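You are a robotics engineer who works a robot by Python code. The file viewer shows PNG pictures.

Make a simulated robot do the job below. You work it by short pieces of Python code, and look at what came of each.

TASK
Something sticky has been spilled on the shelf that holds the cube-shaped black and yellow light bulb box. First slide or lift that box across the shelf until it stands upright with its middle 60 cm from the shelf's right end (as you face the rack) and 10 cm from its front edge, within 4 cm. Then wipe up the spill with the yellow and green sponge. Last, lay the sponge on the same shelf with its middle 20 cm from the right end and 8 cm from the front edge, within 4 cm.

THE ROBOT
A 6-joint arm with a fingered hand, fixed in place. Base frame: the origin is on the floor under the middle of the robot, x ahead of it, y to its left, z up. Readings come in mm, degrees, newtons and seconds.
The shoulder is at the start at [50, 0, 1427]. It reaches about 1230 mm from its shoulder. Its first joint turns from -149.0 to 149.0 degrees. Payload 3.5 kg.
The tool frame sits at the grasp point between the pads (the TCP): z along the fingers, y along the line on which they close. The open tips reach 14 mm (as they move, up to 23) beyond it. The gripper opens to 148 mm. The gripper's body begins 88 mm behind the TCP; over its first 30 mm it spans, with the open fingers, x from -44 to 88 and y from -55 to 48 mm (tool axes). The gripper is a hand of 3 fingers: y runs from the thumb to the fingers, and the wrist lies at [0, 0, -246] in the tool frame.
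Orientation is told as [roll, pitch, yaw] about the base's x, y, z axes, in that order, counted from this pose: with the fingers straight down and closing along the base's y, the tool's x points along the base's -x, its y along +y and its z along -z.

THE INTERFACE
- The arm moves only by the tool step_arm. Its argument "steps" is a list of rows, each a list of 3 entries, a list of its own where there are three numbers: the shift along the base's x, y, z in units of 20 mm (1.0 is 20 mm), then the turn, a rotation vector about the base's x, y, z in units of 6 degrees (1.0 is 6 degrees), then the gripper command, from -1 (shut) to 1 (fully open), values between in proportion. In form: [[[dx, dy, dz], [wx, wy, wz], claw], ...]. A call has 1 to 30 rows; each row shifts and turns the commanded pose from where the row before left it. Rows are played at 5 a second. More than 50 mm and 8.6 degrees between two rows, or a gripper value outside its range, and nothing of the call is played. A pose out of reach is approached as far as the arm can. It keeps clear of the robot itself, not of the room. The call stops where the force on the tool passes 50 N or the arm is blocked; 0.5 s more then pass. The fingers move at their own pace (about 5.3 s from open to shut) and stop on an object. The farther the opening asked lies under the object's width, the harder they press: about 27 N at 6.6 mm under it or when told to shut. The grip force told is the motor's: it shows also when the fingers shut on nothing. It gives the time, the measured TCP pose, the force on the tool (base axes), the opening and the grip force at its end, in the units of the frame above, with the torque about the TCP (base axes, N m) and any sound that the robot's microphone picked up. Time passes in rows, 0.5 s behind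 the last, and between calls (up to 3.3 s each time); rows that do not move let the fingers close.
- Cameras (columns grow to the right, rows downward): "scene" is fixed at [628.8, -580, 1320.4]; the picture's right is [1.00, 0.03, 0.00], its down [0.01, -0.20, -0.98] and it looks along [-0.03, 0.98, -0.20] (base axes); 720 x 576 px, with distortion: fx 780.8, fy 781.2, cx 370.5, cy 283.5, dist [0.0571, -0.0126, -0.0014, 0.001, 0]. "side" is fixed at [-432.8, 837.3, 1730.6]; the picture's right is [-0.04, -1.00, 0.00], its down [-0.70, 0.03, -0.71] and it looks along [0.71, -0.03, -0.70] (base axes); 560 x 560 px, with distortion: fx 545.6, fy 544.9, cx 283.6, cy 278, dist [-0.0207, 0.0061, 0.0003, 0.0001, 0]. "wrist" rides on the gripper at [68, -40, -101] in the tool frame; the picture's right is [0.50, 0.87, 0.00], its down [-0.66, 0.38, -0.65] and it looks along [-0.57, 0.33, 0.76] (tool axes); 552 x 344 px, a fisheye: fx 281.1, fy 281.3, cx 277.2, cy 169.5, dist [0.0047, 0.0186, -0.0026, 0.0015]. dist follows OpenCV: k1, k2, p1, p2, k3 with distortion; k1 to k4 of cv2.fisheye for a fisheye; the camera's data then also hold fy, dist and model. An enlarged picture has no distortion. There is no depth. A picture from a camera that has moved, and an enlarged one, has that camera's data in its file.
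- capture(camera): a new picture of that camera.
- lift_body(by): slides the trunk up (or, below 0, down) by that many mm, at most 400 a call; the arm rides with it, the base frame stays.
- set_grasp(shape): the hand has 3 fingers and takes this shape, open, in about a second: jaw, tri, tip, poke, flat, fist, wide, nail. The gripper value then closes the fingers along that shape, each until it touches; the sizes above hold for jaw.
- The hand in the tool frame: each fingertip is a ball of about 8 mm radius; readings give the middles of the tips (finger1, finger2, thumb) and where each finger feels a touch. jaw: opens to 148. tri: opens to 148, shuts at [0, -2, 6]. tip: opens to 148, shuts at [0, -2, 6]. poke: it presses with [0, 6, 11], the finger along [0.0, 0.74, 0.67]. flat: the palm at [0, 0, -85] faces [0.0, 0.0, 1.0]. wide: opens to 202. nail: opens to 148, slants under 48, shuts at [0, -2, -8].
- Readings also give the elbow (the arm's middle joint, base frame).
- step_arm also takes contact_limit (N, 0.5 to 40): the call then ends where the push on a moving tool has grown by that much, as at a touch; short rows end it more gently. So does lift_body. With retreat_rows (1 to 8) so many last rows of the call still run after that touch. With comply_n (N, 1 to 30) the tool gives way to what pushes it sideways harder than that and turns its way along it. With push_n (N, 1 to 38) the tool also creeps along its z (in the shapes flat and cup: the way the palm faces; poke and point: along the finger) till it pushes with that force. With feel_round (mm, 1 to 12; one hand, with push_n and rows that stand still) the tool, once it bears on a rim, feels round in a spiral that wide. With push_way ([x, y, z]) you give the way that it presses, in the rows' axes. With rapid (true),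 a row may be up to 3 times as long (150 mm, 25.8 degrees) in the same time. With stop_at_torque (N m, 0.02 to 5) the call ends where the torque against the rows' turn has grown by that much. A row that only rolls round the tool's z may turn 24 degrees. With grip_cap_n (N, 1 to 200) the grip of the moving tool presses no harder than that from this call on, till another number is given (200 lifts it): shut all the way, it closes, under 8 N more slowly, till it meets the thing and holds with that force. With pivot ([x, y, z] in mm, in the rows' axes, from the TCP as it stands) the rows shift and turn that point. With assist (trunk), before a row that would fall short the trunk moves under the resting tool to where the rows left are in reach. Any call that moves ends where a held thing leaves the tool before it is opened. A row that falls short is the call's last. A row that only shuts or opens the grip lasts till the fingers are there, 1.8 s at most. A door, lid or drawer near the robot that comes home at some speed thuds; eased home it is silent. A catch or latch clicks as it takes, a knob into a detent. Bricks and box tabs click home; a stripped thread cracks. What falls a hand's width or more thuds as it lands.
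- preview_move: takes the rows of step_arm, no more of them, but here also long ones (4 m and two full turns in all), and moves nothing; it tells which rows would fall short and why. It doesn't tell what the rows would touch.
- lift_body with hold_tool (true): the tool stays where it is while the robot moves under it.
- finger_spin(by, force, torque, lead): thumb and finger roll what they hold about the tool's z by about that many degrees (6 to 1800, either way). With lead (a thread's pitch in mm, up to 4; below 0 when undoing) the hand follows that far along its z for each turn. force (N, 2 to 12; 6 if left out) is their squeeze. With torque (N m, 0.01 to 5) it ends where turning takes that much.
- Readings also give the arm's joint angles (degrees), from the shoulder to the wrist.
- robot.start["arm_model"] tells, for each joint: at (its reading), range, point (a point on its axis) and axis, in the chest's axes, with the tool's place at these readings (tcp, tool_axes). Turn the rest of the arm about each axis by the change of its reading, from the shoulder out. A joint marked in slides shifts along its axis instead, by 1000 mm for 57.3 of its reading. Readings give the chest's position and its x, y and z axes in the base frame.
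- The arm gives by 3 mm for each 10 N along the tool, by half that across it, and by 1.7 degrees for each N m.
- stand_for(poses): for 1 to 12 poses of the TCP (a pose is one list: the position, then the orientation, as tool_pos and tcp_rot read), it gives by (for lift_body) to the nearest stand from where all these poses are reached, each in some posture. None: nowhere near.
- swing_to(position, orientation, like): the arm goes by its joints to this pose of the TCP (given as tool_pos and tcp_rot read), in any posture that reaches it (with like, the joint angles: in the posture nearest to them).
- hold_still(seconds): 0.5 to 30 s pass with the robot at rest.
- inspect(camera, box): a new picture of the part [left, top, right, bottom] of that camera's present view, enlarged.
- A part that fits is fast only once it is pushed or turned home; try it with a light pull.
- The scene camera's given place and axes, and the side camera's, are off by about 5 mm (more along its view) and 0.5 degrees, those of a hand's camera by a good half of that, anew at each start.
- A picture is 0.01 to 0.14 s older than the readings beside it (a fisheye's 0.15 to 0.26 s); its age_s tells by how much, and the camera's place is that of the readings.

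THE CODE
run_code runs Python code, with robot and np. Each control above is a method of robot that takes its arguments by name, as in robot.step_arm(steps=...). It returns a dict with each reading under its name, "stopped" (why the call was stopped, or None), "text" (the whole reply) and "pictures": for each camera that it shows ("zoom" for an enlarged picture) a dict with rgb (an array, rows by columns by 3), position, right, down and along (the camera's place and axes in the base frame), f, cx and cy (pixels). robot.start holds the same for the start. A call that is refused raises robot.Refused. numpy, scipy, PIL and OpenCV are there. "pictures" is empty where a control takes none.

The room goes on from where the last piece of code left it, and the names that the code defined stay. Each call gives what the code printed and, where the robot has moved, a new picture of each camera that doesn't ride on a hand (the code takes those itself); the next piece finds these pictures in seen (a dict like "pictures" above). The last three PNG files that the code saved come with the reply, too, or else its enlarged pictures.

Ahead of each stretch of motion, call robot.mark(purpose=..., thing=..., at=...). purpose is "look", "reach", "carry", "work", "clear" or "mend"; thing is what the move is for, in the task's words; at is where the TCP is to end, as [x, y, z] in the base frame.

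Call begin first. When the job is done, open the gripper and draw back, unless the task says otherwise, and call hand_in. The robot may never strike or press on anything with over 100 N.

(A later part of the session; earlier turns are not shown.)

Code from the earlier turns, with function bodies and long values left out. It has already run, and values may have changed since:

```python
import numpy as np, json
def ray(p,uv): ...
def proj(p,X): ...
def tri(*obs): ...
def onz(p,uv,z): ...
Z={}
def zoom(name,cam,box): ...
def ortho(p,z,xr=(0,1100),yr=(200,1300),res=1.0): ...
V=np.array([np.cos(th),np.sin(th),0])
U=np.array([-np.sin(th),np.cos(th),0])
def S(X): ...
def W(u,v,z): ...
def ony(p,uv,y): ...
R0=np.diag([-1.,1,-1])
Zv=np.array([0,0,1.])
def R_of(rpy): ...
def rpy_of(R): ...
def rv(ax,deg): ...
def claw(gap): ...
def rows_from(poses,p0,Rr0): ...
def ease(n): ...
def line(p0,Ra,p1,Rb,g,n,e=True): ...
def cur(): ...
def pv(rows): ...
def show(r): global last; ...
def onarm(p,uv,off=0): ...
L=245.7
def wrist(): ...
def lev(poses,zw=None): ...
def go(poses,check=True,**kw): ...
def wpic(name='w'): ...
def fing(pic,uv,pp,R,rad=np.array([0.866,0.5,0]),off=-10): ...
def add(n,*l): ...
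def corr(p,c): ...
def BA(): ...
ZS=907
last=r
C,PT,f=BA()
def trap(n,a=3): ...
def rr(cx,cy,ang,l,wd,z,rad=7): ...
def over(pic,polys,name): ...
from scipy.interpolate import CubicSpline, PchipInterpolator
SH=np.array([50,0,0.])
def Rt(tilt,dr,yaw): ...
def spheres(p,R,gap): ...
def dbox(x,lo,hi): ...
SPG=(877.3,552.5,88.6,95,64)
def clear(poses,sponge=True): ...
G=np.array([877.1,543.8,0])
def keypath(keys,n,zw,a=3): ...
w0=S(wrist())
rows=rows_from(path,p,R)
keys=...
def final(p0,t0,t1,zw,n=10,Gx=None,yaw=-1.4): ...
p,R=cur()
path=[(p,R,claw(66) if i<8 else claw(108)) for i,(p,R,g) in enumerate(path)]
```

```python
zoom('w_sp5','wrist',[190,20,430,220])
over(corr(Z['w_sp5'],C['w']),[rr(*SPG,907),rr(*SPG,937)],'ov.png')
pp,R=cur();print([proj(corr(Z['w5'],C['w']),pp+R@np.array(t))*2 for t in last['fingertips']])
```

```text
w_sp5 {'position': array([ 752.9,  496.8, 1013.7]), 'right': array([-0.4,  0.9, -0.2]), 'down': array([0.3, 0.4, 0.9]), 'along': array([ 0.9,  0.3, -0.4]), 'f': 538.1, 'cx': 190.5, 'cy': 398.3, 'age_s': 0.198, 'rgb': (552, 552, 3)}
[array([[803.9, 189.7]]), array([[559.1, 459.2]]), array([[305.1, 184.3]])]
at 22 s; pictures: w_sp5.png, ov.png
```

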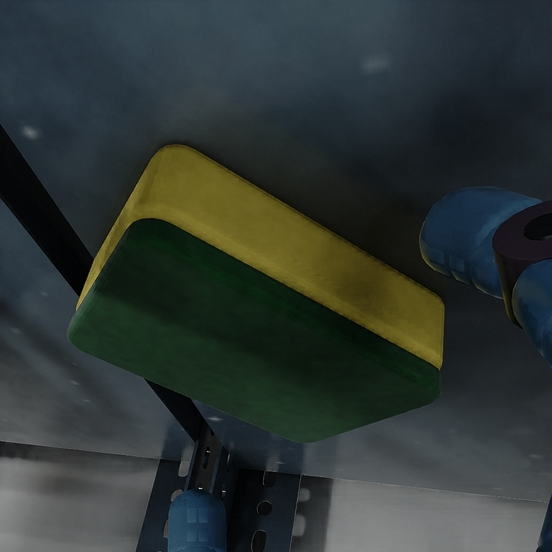

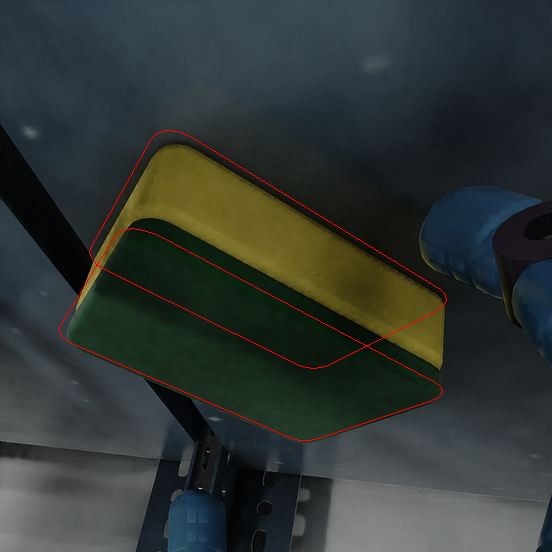

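```python
G=np.array([877.2,544.6,0])
robot.mark(purpose='reach',thing='yellow and green sponge',at=[877.2,544.6,932.0])
r=robot.lift_body(by=4);last=r
p,R=cur();print(p,wrist())
fp=final(p,27.4,3,wrist()[2],n=12,Gx=G)
print(clear(fp))
go(fp)
zoom('sc_a','scene',[500,290,660,430])
zoom('sd_a','side',[320,85,420,185])
wpic('w6')
```

```text
[862.  534.8 958.5] [ 748.5  535.4 1176.4]
{'shelf': (3.8, 'f0', 6), 'upper': (28.1, 'rod', 11), 'tag': (17.7, 'rod', 0), 'post': (15.3, 'tube', 11), 'box': (384.0, 'wr', 0), 'spill': (165.0, 'f0', 0), 'basket': (73.3, 'f2', 11), 'sponge': (9.2, 'f0', 5)}
stopped None | t 25.5 | pos [877.7, 545.1, 932.8] S [ 50.5 215.4 932.8] rot [0.0, -3.1, -1.4] | wrist S [  60.1  206.2 1178.4]
time: 25.5
tool_pos: [877.7, 545.1, 932.8]
tcp_rot: [0.0, -3.1, -1.4]
contact_force: [0.3, 0.3, -0.1]
ft_torque: [-0.01, -0.01, 0.0]
finger_gap: 104.7
grip_force: 0.1
shape: jaw
fingertips: [[53.0, 30.8, 6.0], [-52.5, 31.1, 5.9], [0.6, -62.8, 5.6]]
joint angles: [-33.7, 0.0, 15.5, 15.5, -1.7, -87.6, -54.8]
elbow: [780.3, 490.9, 1179.5]
joints allow a turn about the tool's z of: [220.0, -110.0]
trunk travel left (down, up): [-692.0, 278.0]
chest position: [-0.5, 0.4, 1177.0]
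chest axes: [[1.0, 0.0, -0.0001], [0.0, 1.0, -0.0001], [0.0001, 0.0001, 1.0]]
sc_a {'position': array([ 628.8, -580. , 1320.4]), 'right': array([1., 0., 0.]), 'down': array([ 0. , -0.2, -1. ]), 'along': array([-0. ,  1. , -0.2]), 'f': 3238.6, 'cx': -502.8, 'cy': -27.0, 'age_s': 0.108, 'rgb': (579, 720, 3)}
sd_a {'position': array([-432.8,  837.3, 1730.6]), 'right': array([-0., -1.,  0.]), 'down': array([-0.7,  0. , -0.7]), 'along': array([ 0.7, -0. , -0.7]), 'f': 3029.5, 'cx': -201.4, 'cy': 1077.5, 'age_s': 0.093, 'rgb': (560, 560, 3)}
at 26 s; pictures: scene, side, sc_a.png, sd_a.png, w6.png
```

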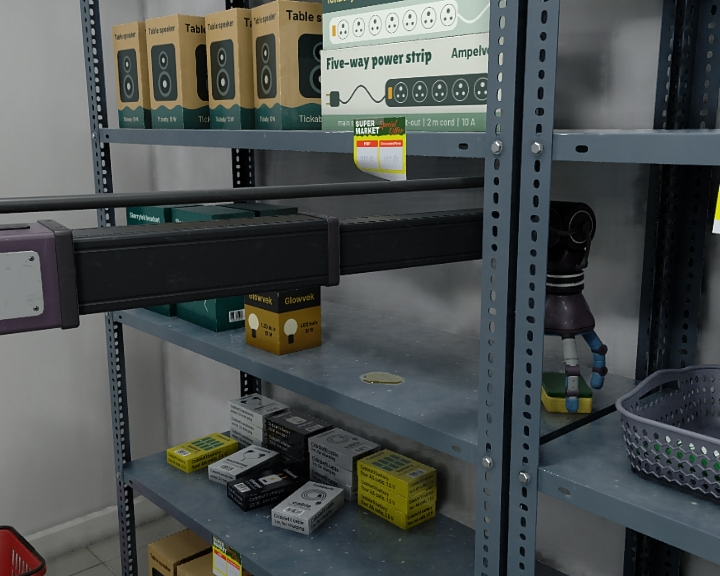

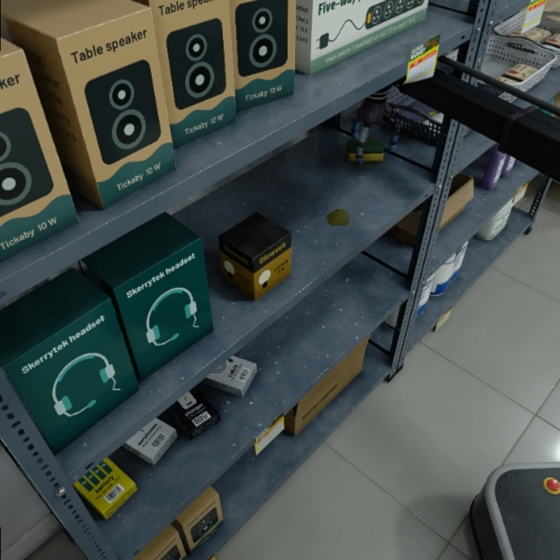

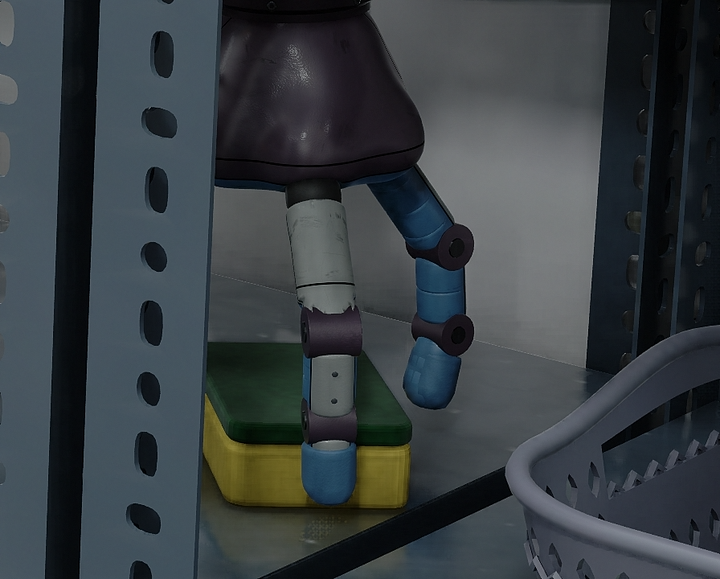

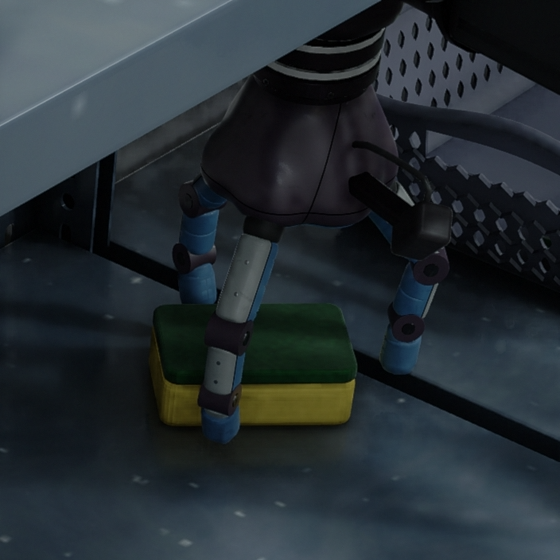

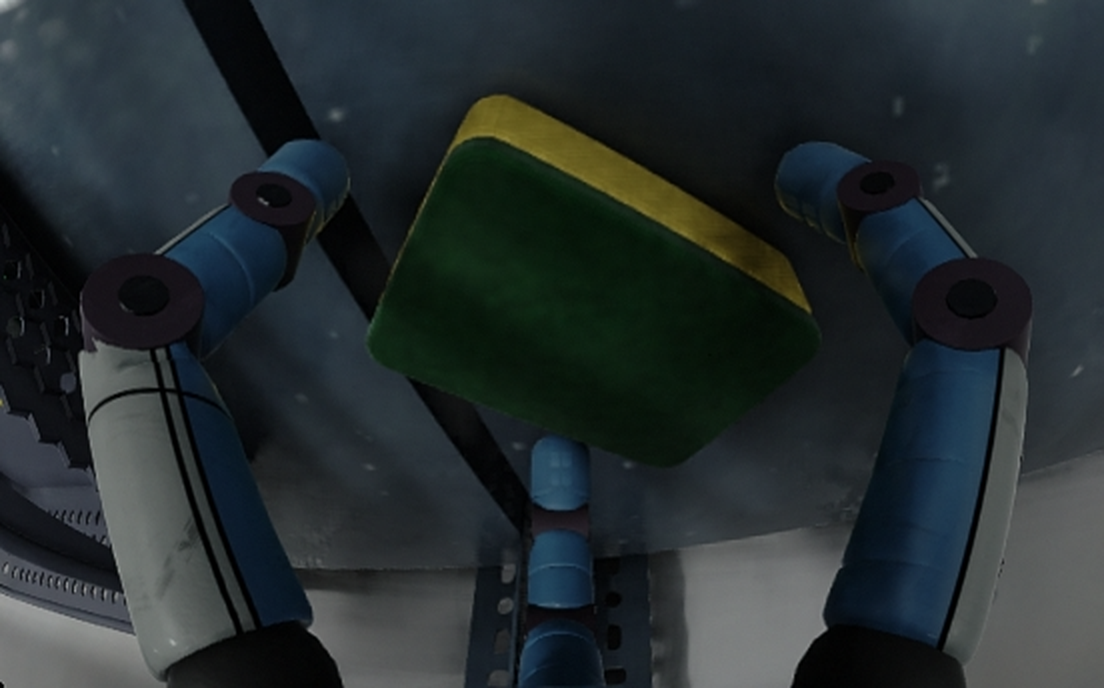

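```python
GC=claw(62)
r=robot.step_arm(steps=[[[0,0,0],[0,0,0],GC]]*3);show(r)
zoom('sc_a','scene',[500,290,660,430])
zoom('sd_a','side',[320,85,420,185])
wpic('w7')
```

```text
stopped None | t 27.9 | pos [877.2, 544.1, 931.8] S [ 50.2 214.3 931.8] rot [0.0, -2.9, -1.4] | wrist S [  59.2  205.7 1177.5]
time: 27.9
tool_pos: [877.2, 544.1, 931.8]
tcp_rot: [0.0, -2.9, -1.4]
contact_force: [-0.8, -0.7, 1.4]
mean force: [-0.02, -0.09, 0.47]
ft_torque: [0.01, 0.01, 0.02]
finger_gap: 47.2
grip_force: 1.6
shape: jaw
fingertips: [[26.5, 13.8, 6.1], [-28.2, 16.2, 6.5], [0.1, -33.7, 6.2]]
joint angles: [-33.7, 0.0, 15.5, 15.5, -1.7, -87.7, -54.8]
elbow: [780.3, 490.9, 1179.5]
joints allow a turn about the tool's z of: [220.0, -110.0]
trunk travel left (down, up): [-692.0, 278.0]
chest position: [-0.8, 0.2, 1177.0]
chest axes: [[1.0, -0.0001, 0.0002], [0.0001, 1.0, 0.0], [-0.0002, 0.0, 1.0]]
sc_a {'position': array([ 628.8, -580. , 1320.4]), 'right': array([1., 0., 0.]), 'down': array([ 0. , -0.2, -1. ]), 'along': array([-0. ,  1. , -0.2]), 'f': 3238.6, 'cx': -502.8, 'cy': -27.0, 'age_s': 0.079, 'rgb': (579, 720, 3)}
sd_a {'position': array([-432.8,  837.3, 1730.6]), 'right': array([-0., -1.,  0.]), 'down': array([-0.7,  0. , -0.7]), 'along': array([ 0.7, -0. , -0.7]), 'f': 3029.5, 'cx': -201.4, 'cy': 1077.5, 'age_s': 0.098, 'rgb': (560, 560, 3)}
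at 28 s; pictures: scene, side, sc_a.png, sd_a.png, w7.png
```

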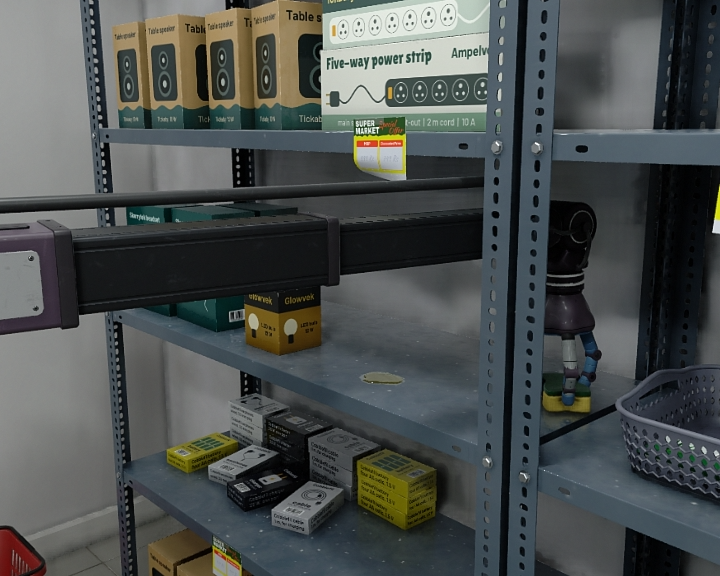

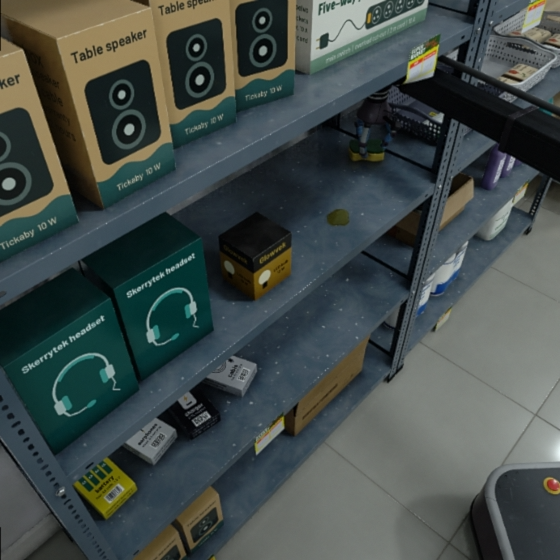

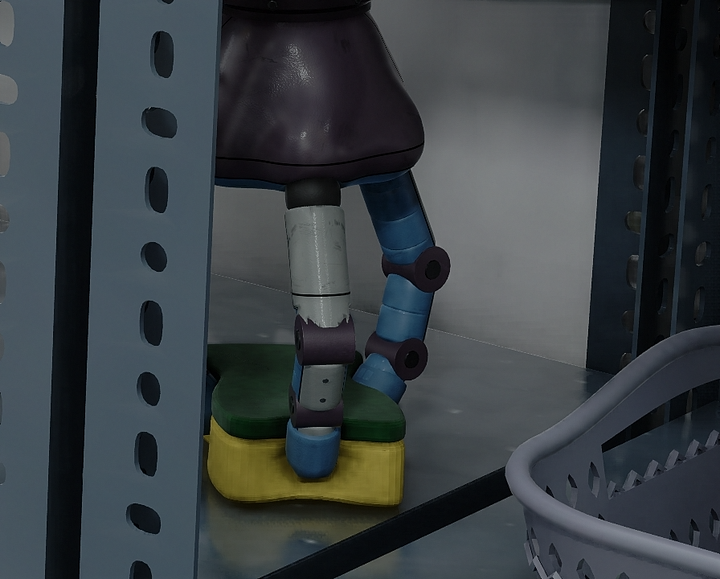

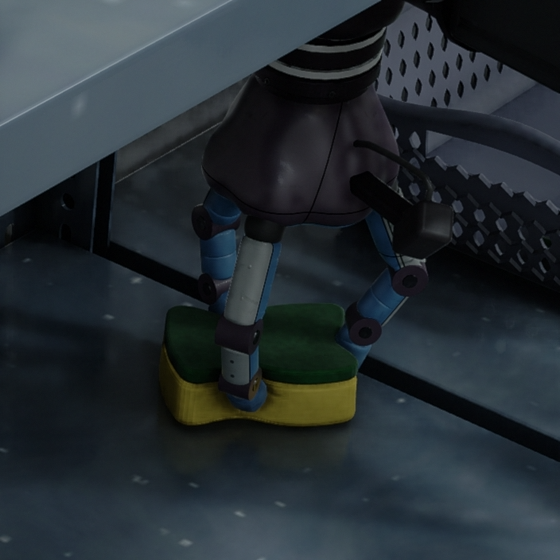

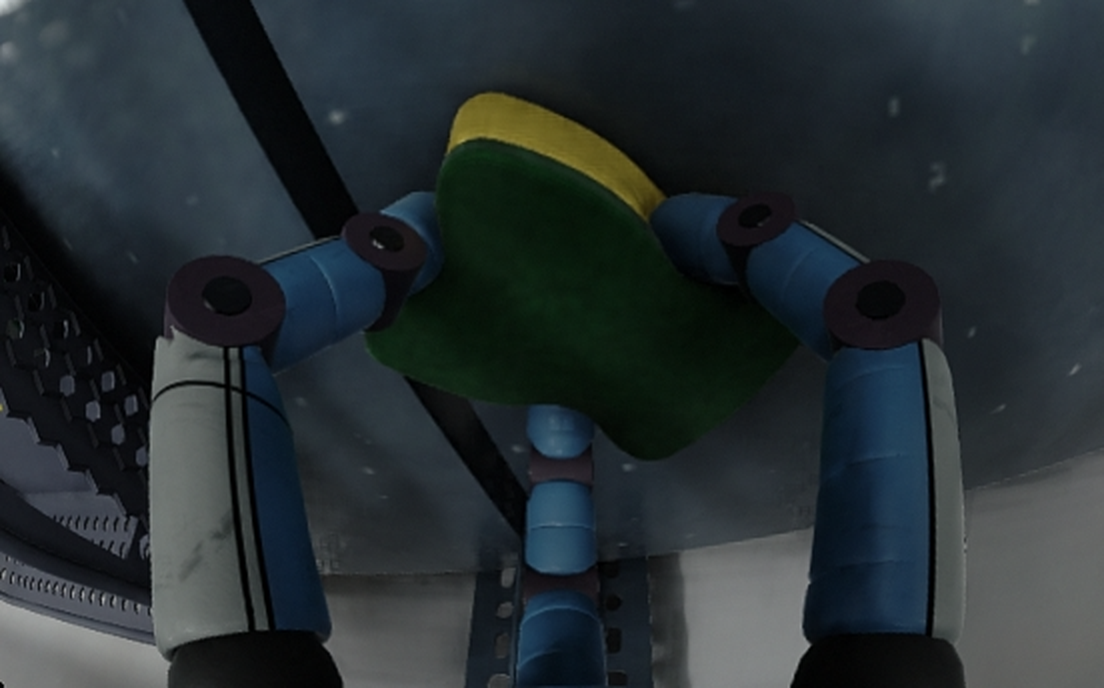

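```python
r=robot.hold_still(seconds=0.5);show(r)
zoom('sc_a','scene',[500,290,660,430])
zoom('sd_a','side',[320,85,420,185])
wpic('w7')
```

```text
stopped None | t 28.5 | pos [877.3, 544.3, 931.7] S [ 50.3 214.6 931.7] rot [0.0, -2.9, -1.4] | wrist S [  59.2  205.9 1177.4]
time: 28.5
tool_pos: [877.3, 544.3, 931.7]
tcp_rot: [0.0, -2.9, -1.4]
contact_force: [-0.2, -0.5, 1.2]
mean force: [-0.26, -0.31, 1.3]
ft_torque: [0.0, -0.01, -0.02]
finger_gap: 50.2
grip_force: 0.2
shape: jaw
fingertips: [[30.4, 17.0, 6.8], [-29.5, 17.2, 7.6], [-0.6, -35.9, 6.7]]
joint angles: [-33.7, 0.0, 15.5, 15.5, -1.7, -87.7, -54.8]
elbow: [780.3, 490.9, 1179.5]
trunk travel left (down, up): [-692.0, 278.0]
chest position: [-0.7, 0.3, 1177.0]
chest axes: [[1.0, 0.0, 0.0001], [0.0, 1.0, 0.0], [-0.0001, 0.0, 1.0]]
sc_a {'position': array([ 628.8, -580. , 1320.4]), 'right': array([1., 0., 0.]), 'down': array([ 0. , -0.2, -1. ]), 'along': array([-0. ,  1. , -0.2]), 'f': 3238.6, 'cx': -502.8, 'cy': -27.0, 'age_s': 0.09, 'rgb': (579, 720, 3)}
sd_a {'position': array([-432.8,  837.3, 1730.6]), 'right': array([-0., -1.,  0.]), 'down': array([-0.7,  0. , -0.7]), 'along': array([ 0.7, -0. , -0.7]), 'f': 3029.5, 'cx': -201.4, 'cy': 1077.5, 'age_s': 0.108, 'rgb': (560, 560, 3)}
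at 29 s; pictures: scene, side, sc_a.png, sd_a.png, w7.png
```

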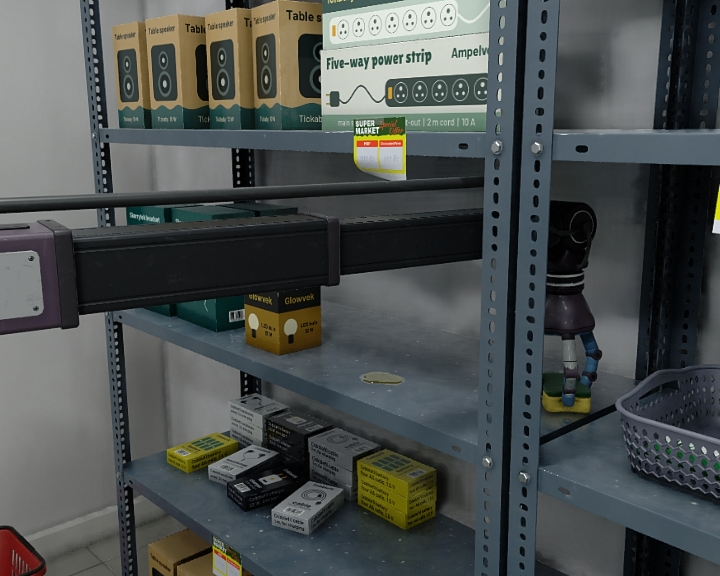

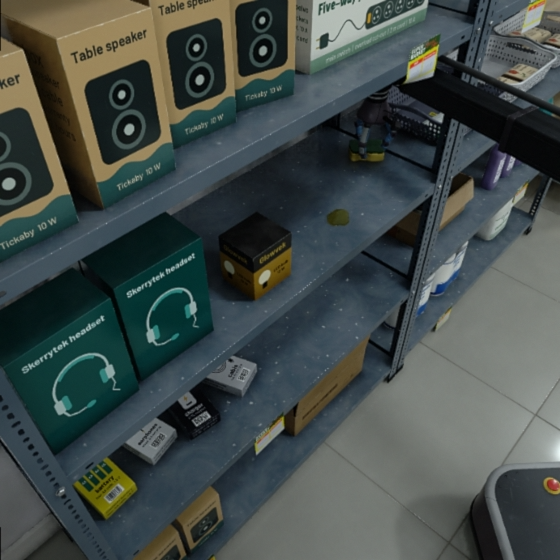

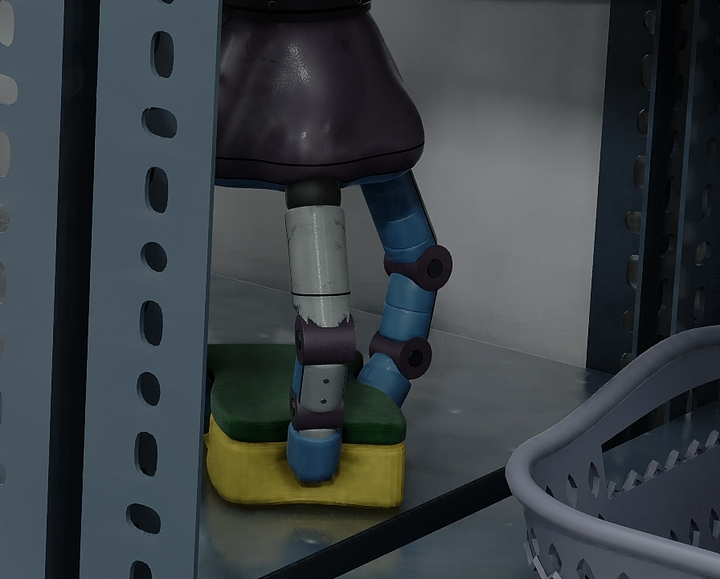

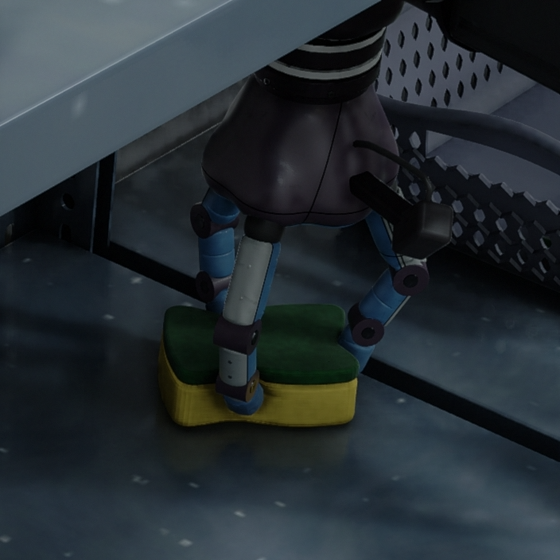

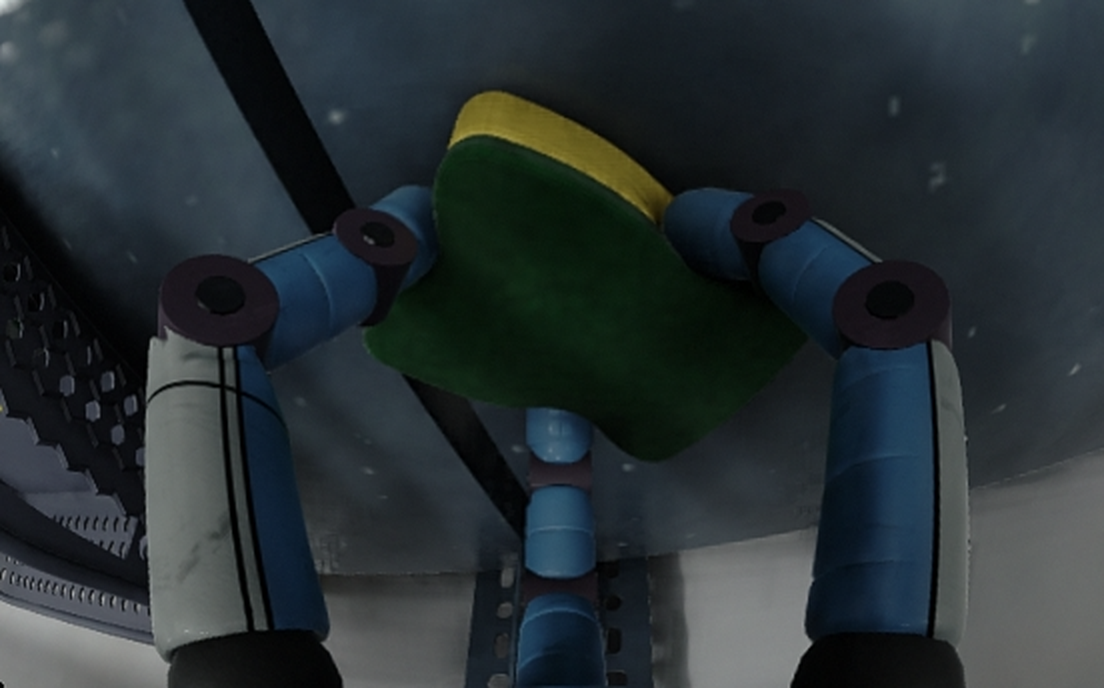

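```python
GC=claw(46)
r=robot.step_arm(steps=[[[0,0,0],[0,0,0],GC]]*2);show(r)
robot.mark(purpose='carry',thing='yellow and green sponge',at=[877.3,544.3,944.0])
r=robot.lift_body(by=12);show(r)
zoom('sc_a','scene',[500,290,660,430])
zoom('sd_a','side',[320,85,420,185])
wpic('w7')
```

```text
stopped None | t 29.7 | pos [877.2, 544.4, 931.8] S [ 50.4 214.6 931.8] rot [0.0, -2.9, -1.4] | wrist S [  59.4  205.9 1177.5]
time: 29.7
tool_pos: [877.2, 544.4, 931.8]
tcp_rot: [0.0, -2.9, -1.4]
contact_force: [0.4, -0.2, 1.2]
mean force: [-0.21, -0.32, 1.45]
ft_torque: [0.0, -0.03, 0.0]
finger_gap: 43.5
grip_force: 1.5
shape: jaw
fingertips: [[25.0, 13.8, 5.7], [-25.4, 14.9, 6.6], [-1.0, -30.8, 5.9]]
joint angles: [-33.7, 0.0, 15.5, 15.5, -1.7, -87.6, -54.8]
elbow: [780.3, 490.9, 1179.5]
joints allow a turn about the tool's z of: [220.0, -110.0]
trunk travel left (down, up): [-692.0, 278.0]
chest position: [-0.8, 0.2, 1177.0]
chest axes: [[1.0, 0.0, 0.0002], [0.0, 1.0, 0.0], [-0.0002, 0.0, 1.0]]
stopped None | t 30.6 | pos [876.7, 542.7, 945.6] S [ 49.5 213.  945.6] rot [0.0, -2.9, -1.4] | wrist S [  58.5  204.4 1191.3]
time: 30.6
tool_pos: [876.7, 542.7, 945.6]
tcp_rot: [0.0, -2.9, -1.4]
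contact_force: [0.0, -0.7, 1.0]
ft_torque: [0.0, 0.02, -0.02]
finger_gap: 44.7
grip_force: 0.2
shape: jaw
fingertips: [[29.4, 17.1, 6.5], [-30.8, 17.2, 6.9], [0.0, -33.5, 6.9]]
joint angles: [-33.7, 0.0, 15.5, 15.5, -1.6, -87.6, -54.8]
elbow: [783.1, 489.1, 1187.0]
trunk travel left (down, up): [-704.0, 266.0]
chest position: [0.4, -0.3, 1188.9]
chest axes: [[1.0, 0.0, 0.0001], [0.0, 1.0, -0.0001], [-0.0001, 0.0001, 1.0]]
sc_a {'position': array([ 628.8, -580. , 1320.4]), 'right': array([1., 0., 0.]), 'down': array([ 0. , -0.2, -1. ]), 'along': array([-0. ,  1. , -0.2]), 'f': 3238.6, 'cx': -502.8, 'cy': -27.0, 'age_s': 0.11, 'rgb': (579, 720, 3)}
sd_a {'position': array([-432.8,  837.3, 1730.6]), 'right': array([-0., -1.,  0.]), 'down': array([-0.7,  0. , -0.7]), 'along': array([ 0.7, -0. , -0.7]), 'f': 3029.5, 'cx': -201.4, 'cy': 1077.5, 'age_s': 0.095, 'rgb': (560, 560, 3)}
at 31 s; pictures: scene, side, sc_a.png, sd_a.png, w7.png
```

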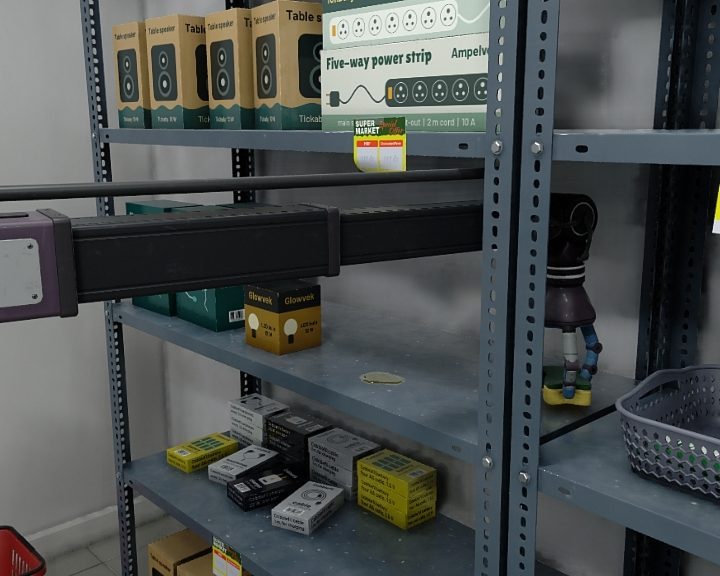

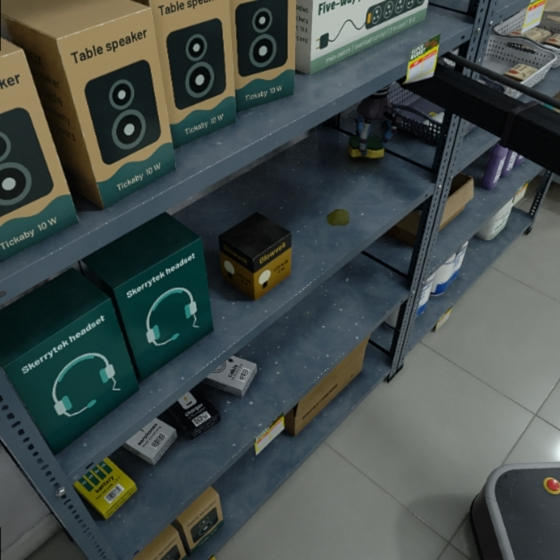

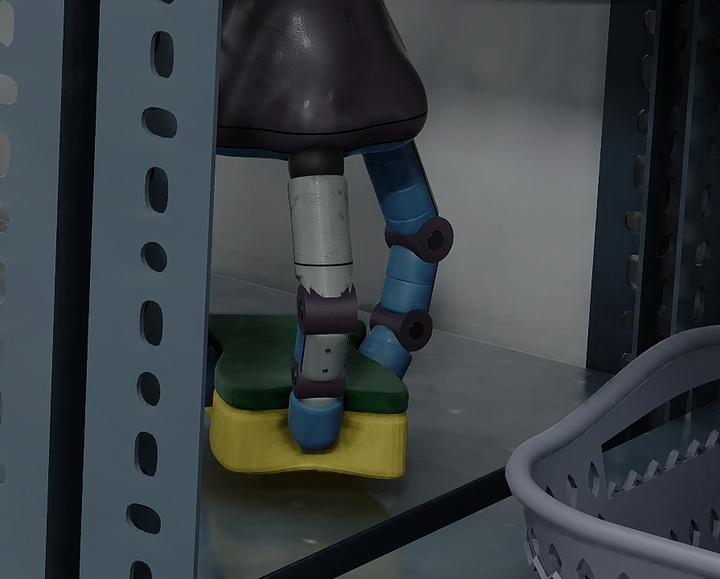

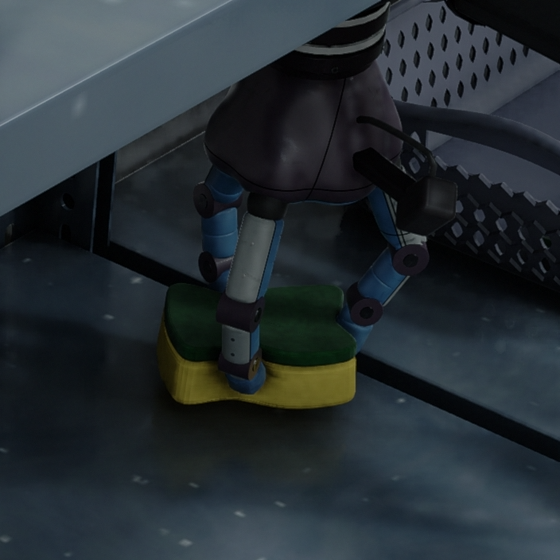

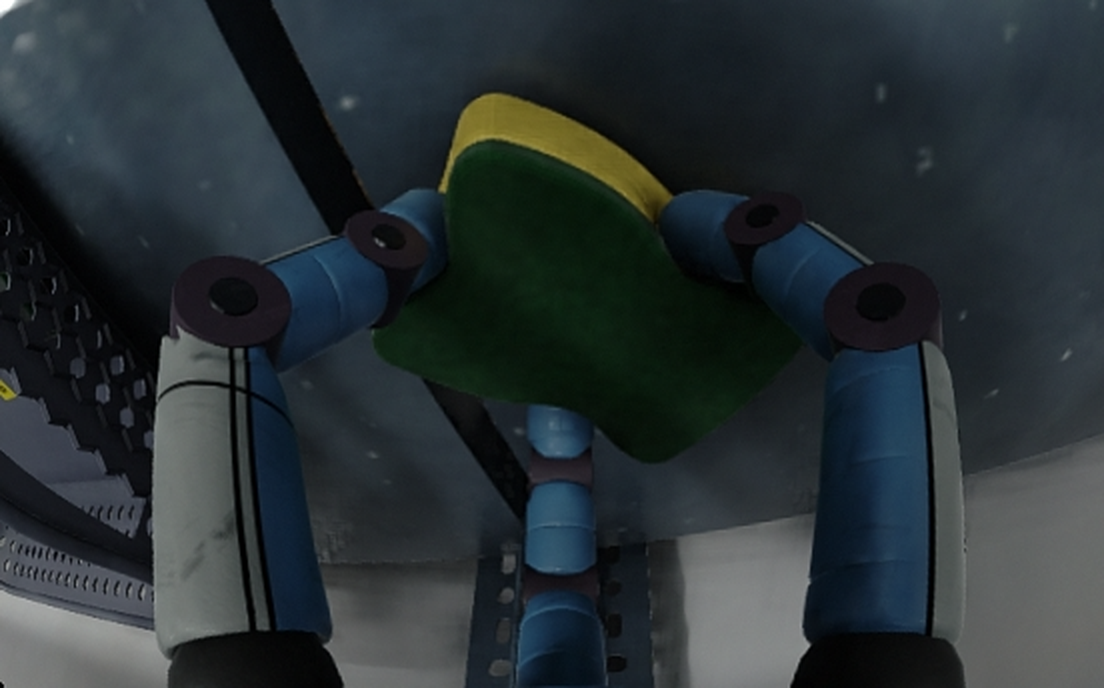

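```python
p,R=cur();s0=S(p);Rg=R.copy()
keys=np.array([[0,s0[0],s0[1],0],[0.85,85,140,-14],[1.65,150,95,-30],[2.7,252,88.5,-43.9]])
fsp=CubicSpline(keys[:,0],keys[:,1:],bc_type='natural')
path=lev([(W(u,v,0),rv(Zv,a)@Rg,GC) for u,v,a in fsp(trap(16,3)*keys[-1,0])],1189)
cl=clear(path,False);print(cl)
if min(cl[k][0] for k in ['tag','upper','post'])>7:
    robot.mark(purpose='carry',thing='yellow and green sponge',at=[float(x) for x in path[-1][0]])
    go(path)
zoom('sc_a','scene',[320,290,480,430])
zoom('sd_a','side',[300,150,400,250])
wpic('w8')
```

```text
{'shelf': (20.8, 'f0', 15), 'upper': (15.5, 'rod', 0), 'tag': (10.4, 'ring', 9), 'post': (14.9, 'ring', 3), 'box': (194.0, 'cam', 15), 'spill': (19.4, 'f0', 15), 'basket': (78.7, 'f2', 0)}
stopped None | t 34.2 | pos [646.7, 600.1, 943.5] S [252.1  89.9 943.5] rot [0.1, -2.7, -45.3] | wrist S [ 263.7   89.5 1189.2]
time: 34.2
tool_pos: [646.7, 600.1, 943.5]
tcp_rot: [0.1, -2.7, -45.3]
contact_force: [-0.2, 0.0, -0.2]
ft_torque: [0.0, -0.02, 0.01]
finger_gap: 45.4
grip_force: 0.6
shape: jaw
fingertips: [[29.4, 17.1, 6.5], [-30.8, 17.2, 6.9], [0.0, -33.5, 6.9]]
joint angles: [-46.0, 0.0, 11.6, 11.6, -2.7, -89.9, 1.3]
elbow: [566.9, 533.4, 1188.1]
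joints allow a turn about the tool's z of: [170.0, -170.0]
trunk travel left (down, up): [-704.0, 266.0]
chest position: [0.5, -0.3, 1188.7]
chest axes: [[1.0, 0.0, 0.0], [0.0, 1.0, -0.0001], [0.0, 0.0001, 1.0]]
sc_a {'position': array([ 628.8, -580. , 1320.4]), 'right': array([1., 0., 0.]), 'down': array([ 0. , -0.2, -1. ]), 'along': array([-0. ,  1. , -0.2]), 'f': 3232.9, 'cx': 238.0, 'cy': -26.9, 'age_s': 0.089, 'rgb': (579, 720, 3)}
sd_a {'position': array([-432.8,  837.3, 1730.6]), 'right': array([-0., -1.,  0.]), 'down': array([-0.7,  0. , -0.7]), 'along': array([ 0.7, -0. , -0.7]), 'f': 3041.7, 'cx': -90.9, 'cy': 716.2, 'age_s': 0.108, 'rgb': (560, 560, 3)}
at 34 s; pictures: scene, side, sc_a.png, sd_a.png, w8.png
```

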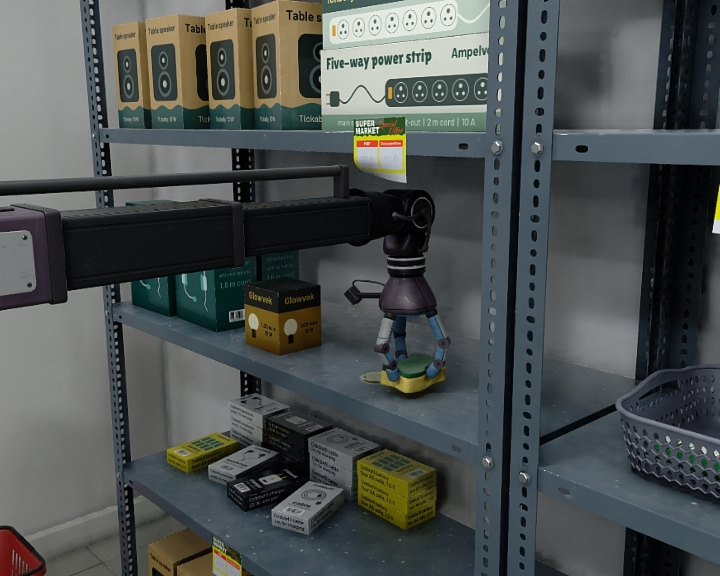

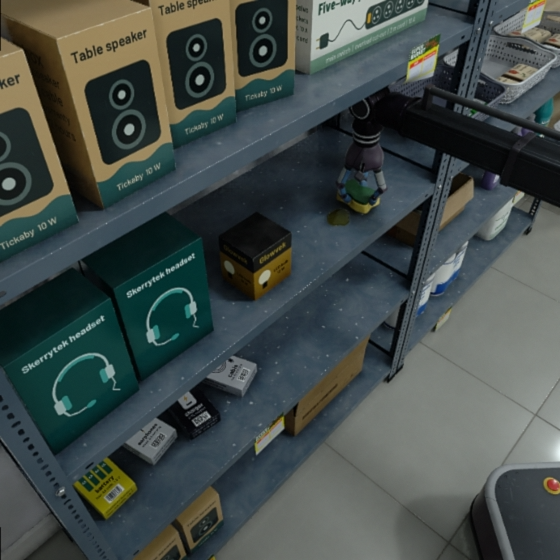

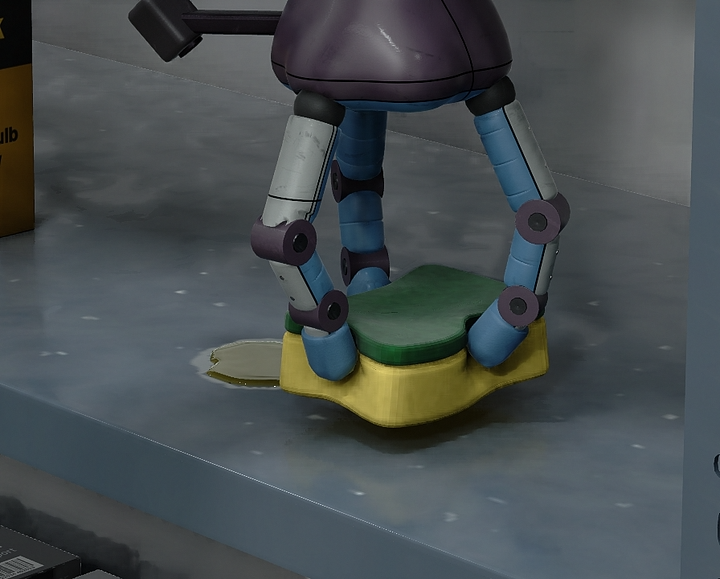

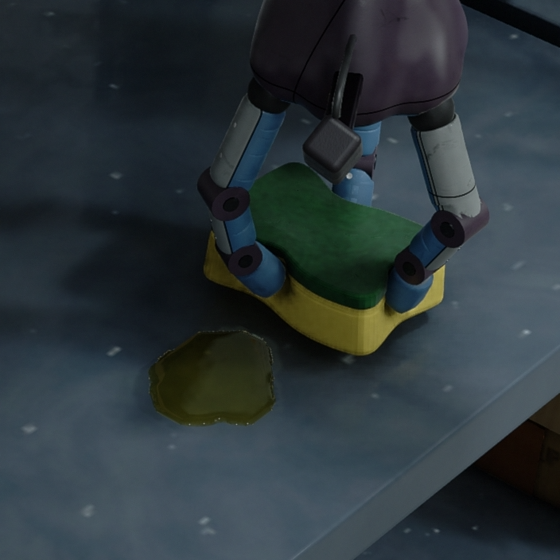

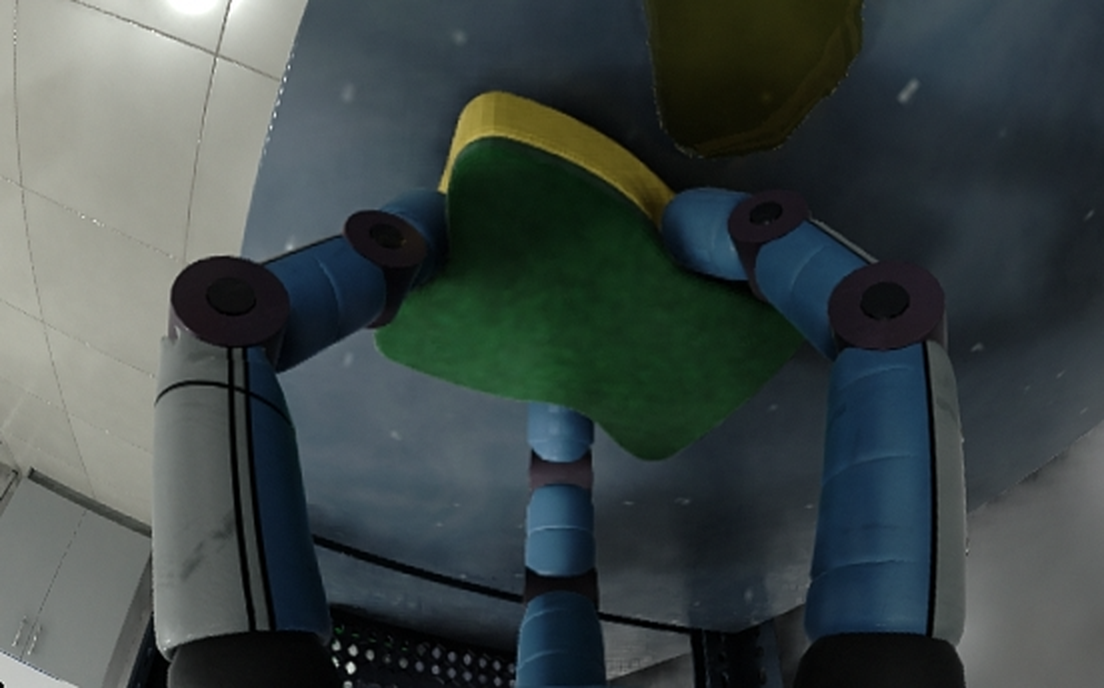

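```python
b=corr(Z['sd_a'],C['d']);print([S(onz(b,u,ZS)) for u in [(149,378),(160,412),(190,425),(250,424),(276,400),(272,345),(245,330),(200,332)]])
p,R=cur()
robot.mark(purpose='work',thing='spill, wiped with the sponge',at=[float(p[0]),float(p[1]),927.5])
r=robot.lift_body(by=-16,contact_limit=6);show(r)
zoom('sc_a','scene',[320,290,480,430])
zoom('sd_a','side',[300,150,400,250])
wpic('w8')
```

```text
[array([342.7, 119. , 907. ]), array([357.5, 100.7, 907. ]), array([355.5,  85.8, 907. ]), array([337.5,  67.5, 907. ]), array([317.1,  69.4, 907. ]), array([288. ,  94.3, 907. ]), array([287.6, 109.7, 907. ]), array([302.3, 123.3, 907. ])]
stopped None | t 36.1 | pos [646.5, 599.7, 929.1] S [252.   89.5 929.1] rot [0.2, -2.7, -45.3] | wrist S [ 263.6   88.6 1174.8]
time: 36.1
tool_pos: [646.5, 599.7, 929.1]
tcp_rot: [0.2, -2.7, -45.3]
contact_force: [0.4, -1.0, 4.7]
ft_torque: [0.02, -0.06, 0.0]
finger_gap: 47.6
grip_force: 3.3
shape: jaw
fingertips: [[29.0, 15.5, 7.3], [-30.8, 17.2, 6.9], [0.7, -34.0, 6.7]]
joint angles: [-46.0, 0.0, 11.6, 11.6, -2.7, -89.9, 1.3]
elbow: [568.0, 535.2, 1175.3]
trunk travel left (down, up): [-688.0, 282.0]
chest position: [-1.7, 0.2, 1172.8]
chest axes: [[1.0, 0.0, 0.0003], [0.0, 1.0, 0.0001], [-0.0003, -0.0001, 1.0]]
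sc_a {'position': array([ 628.8, -580. , 1320.4]), 'right': array([1., 0., 0.]), 'down': array([ 0. , -0.2, -1. ]), 'along': array([-0. ,  1. , -0.2]), 'f': 3232.9, 'cx': 238.0, 'cy': -26.9, 'age_s': 0.093, 'rgb': (579, 720, 3)}
sd_a {'position': array([-432.8,  837.3, 1730.6]), 'right': array([-0., -1.,  0.]), 'down': array([-0.7,  0. , -0.7]), 'along': array([ 0.7, -0. , -0.7]), 'f': 3041.7, 'cx': -90.9, 'cy': 716.2, 'age_s': 0.09, 'rgb': (560, 560, 3)}
at 38 s; pictures: scene, side, sc_a.png, sd_a.png, w8.png
```

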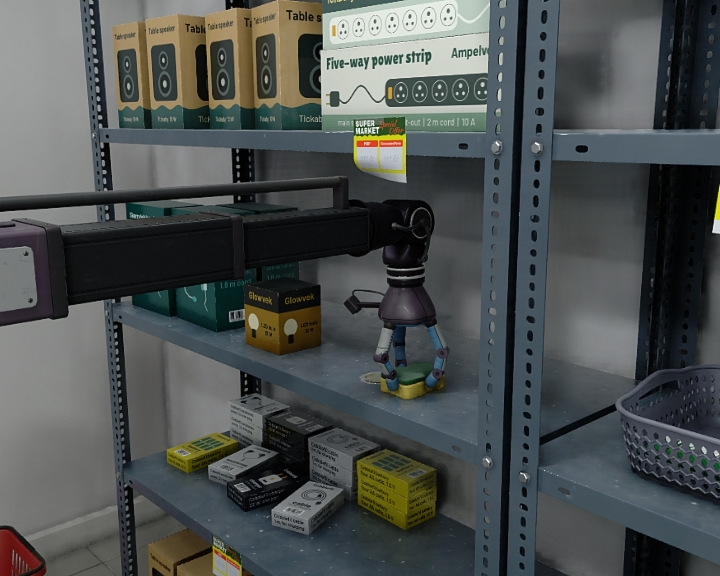

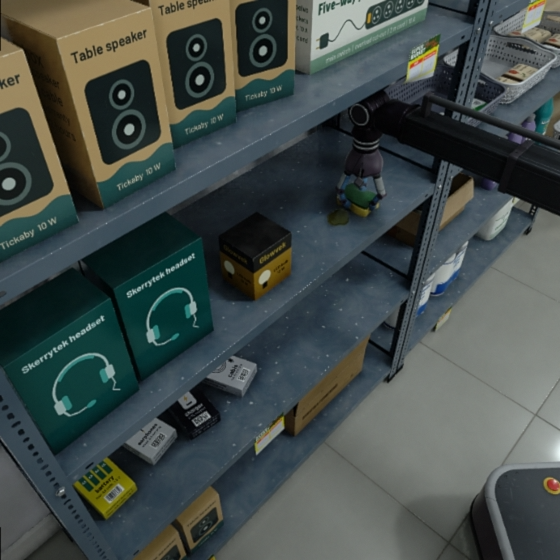

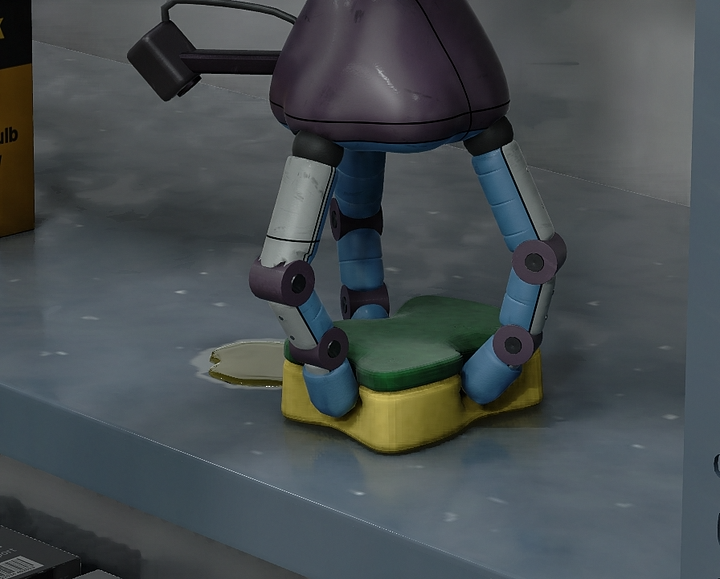

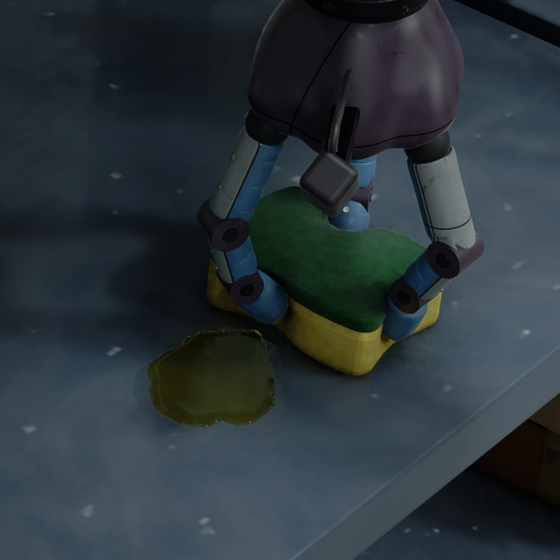

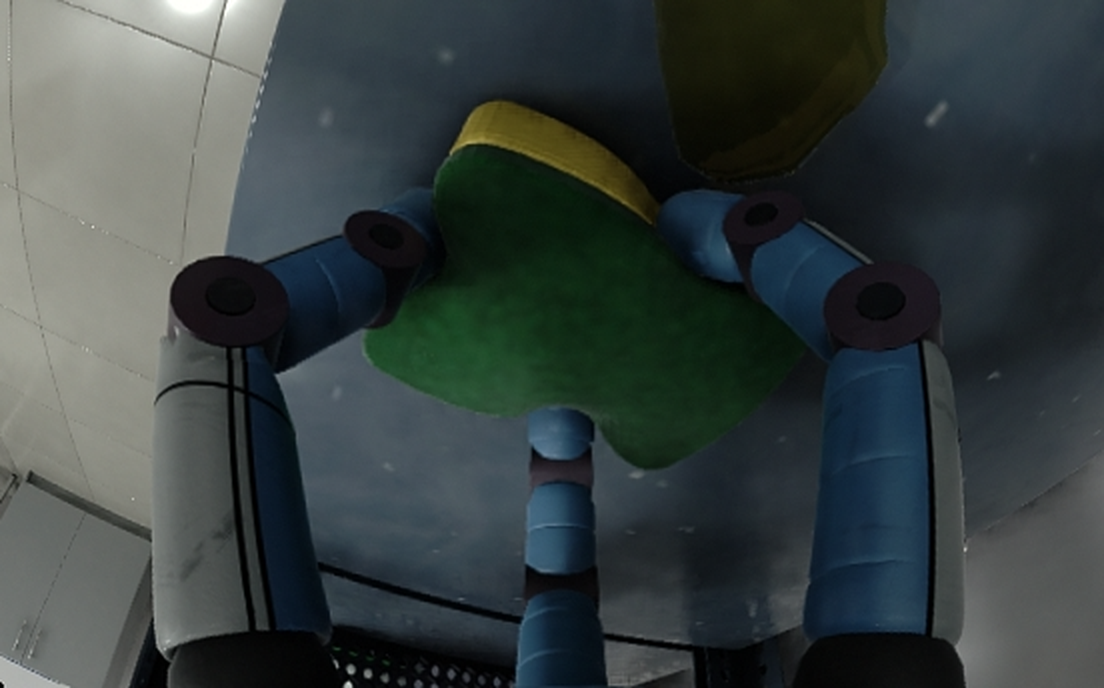

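```python
def stroke(du,dv,n,a=2):
    t=np.diff(np.r_[0,trap(n,a)]);d=du*U+dv*V
    return [[[float(x) for x in d*k/20],[0,0,0],GC] for k in t]
robot.mark(purpose='work',thing='spill, wiped with the sponge',at=[float(x) for x in W(398,88.5,929)])
r=robot.step_arm(steps=stroke(146,-1,16));show(r)
zoom('sc_a','scene',[300,290,460,430])
zoom('sd_a','side',[280,165,380,265])
wpic('w8')
```

```text
stopped None | t 41.6 | pos [545.5, 701.9, 927.3] S [395.7  89.6 927.3] rot [0.1, -2.9, -45.4] | wrist S [ 408.1   89.2 1173. ]
time: 41.6
tool_pos: [545.5, 701.9, 927.3]
tcp_rot: [0.1, -2.9, -45.4]
contact_force: [2.1, -1.9, 4.8]
ft_torque: [-0.01, -0.03, -0.03]
finger_gap: 45.9
grip_force: 0.9
shape: jaw
fingertips: [[27.4, 16.5, 6.4], [-31.0, 18.0, 7.3], [-0.1, -33.6, 7.0]]
joint angles: [-55.7, 0.0, 12.0, 12.0, -2.9, -90.4, 11.0]
elbow: [478.6, 629.2, 1173.1]
joints allow a turn about the tool's z of: [160.0, -180.0]
trunk travel left (down, up): [-688.0, 282.0]
chest position: [0.3, -0.3, 1172.7]
chest axes: [[1.0, -0.0001, 0.0002], [0.0001, 1.0, 0.0003], [-0.0002, -0.0003, 1.0]]
sc_a {'position': array([ 628.8, -580. , 1320.4]), 'right': array([1., 0., 0.]), 'down': array([ 0. , -0.2, -1. ]), 'along': array([-0. ,  1. , -0.2]), 'f': 3232.9, 'cx': 320.8, 'cy': -26.9, 'age_s': 0.083, 'rgb': (579, 720, 3)}
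sd_a {'position': array([-432.8,  837.3, 1730.6]), 'right': array([-0., -1.,  0.]), 'down': array([-0.7,  0. , -0.7]), 'along': array([ 0.7, -0. , -0.7]), 'f': 3044.2, 'cx': 20.5, 'cy': 632.4, 'age_s': 0.106, 'rgb': (560, 560, 3)}
at 44 s; pictures: scene, side, sc_a.png, sd_a.png, w8.png
```

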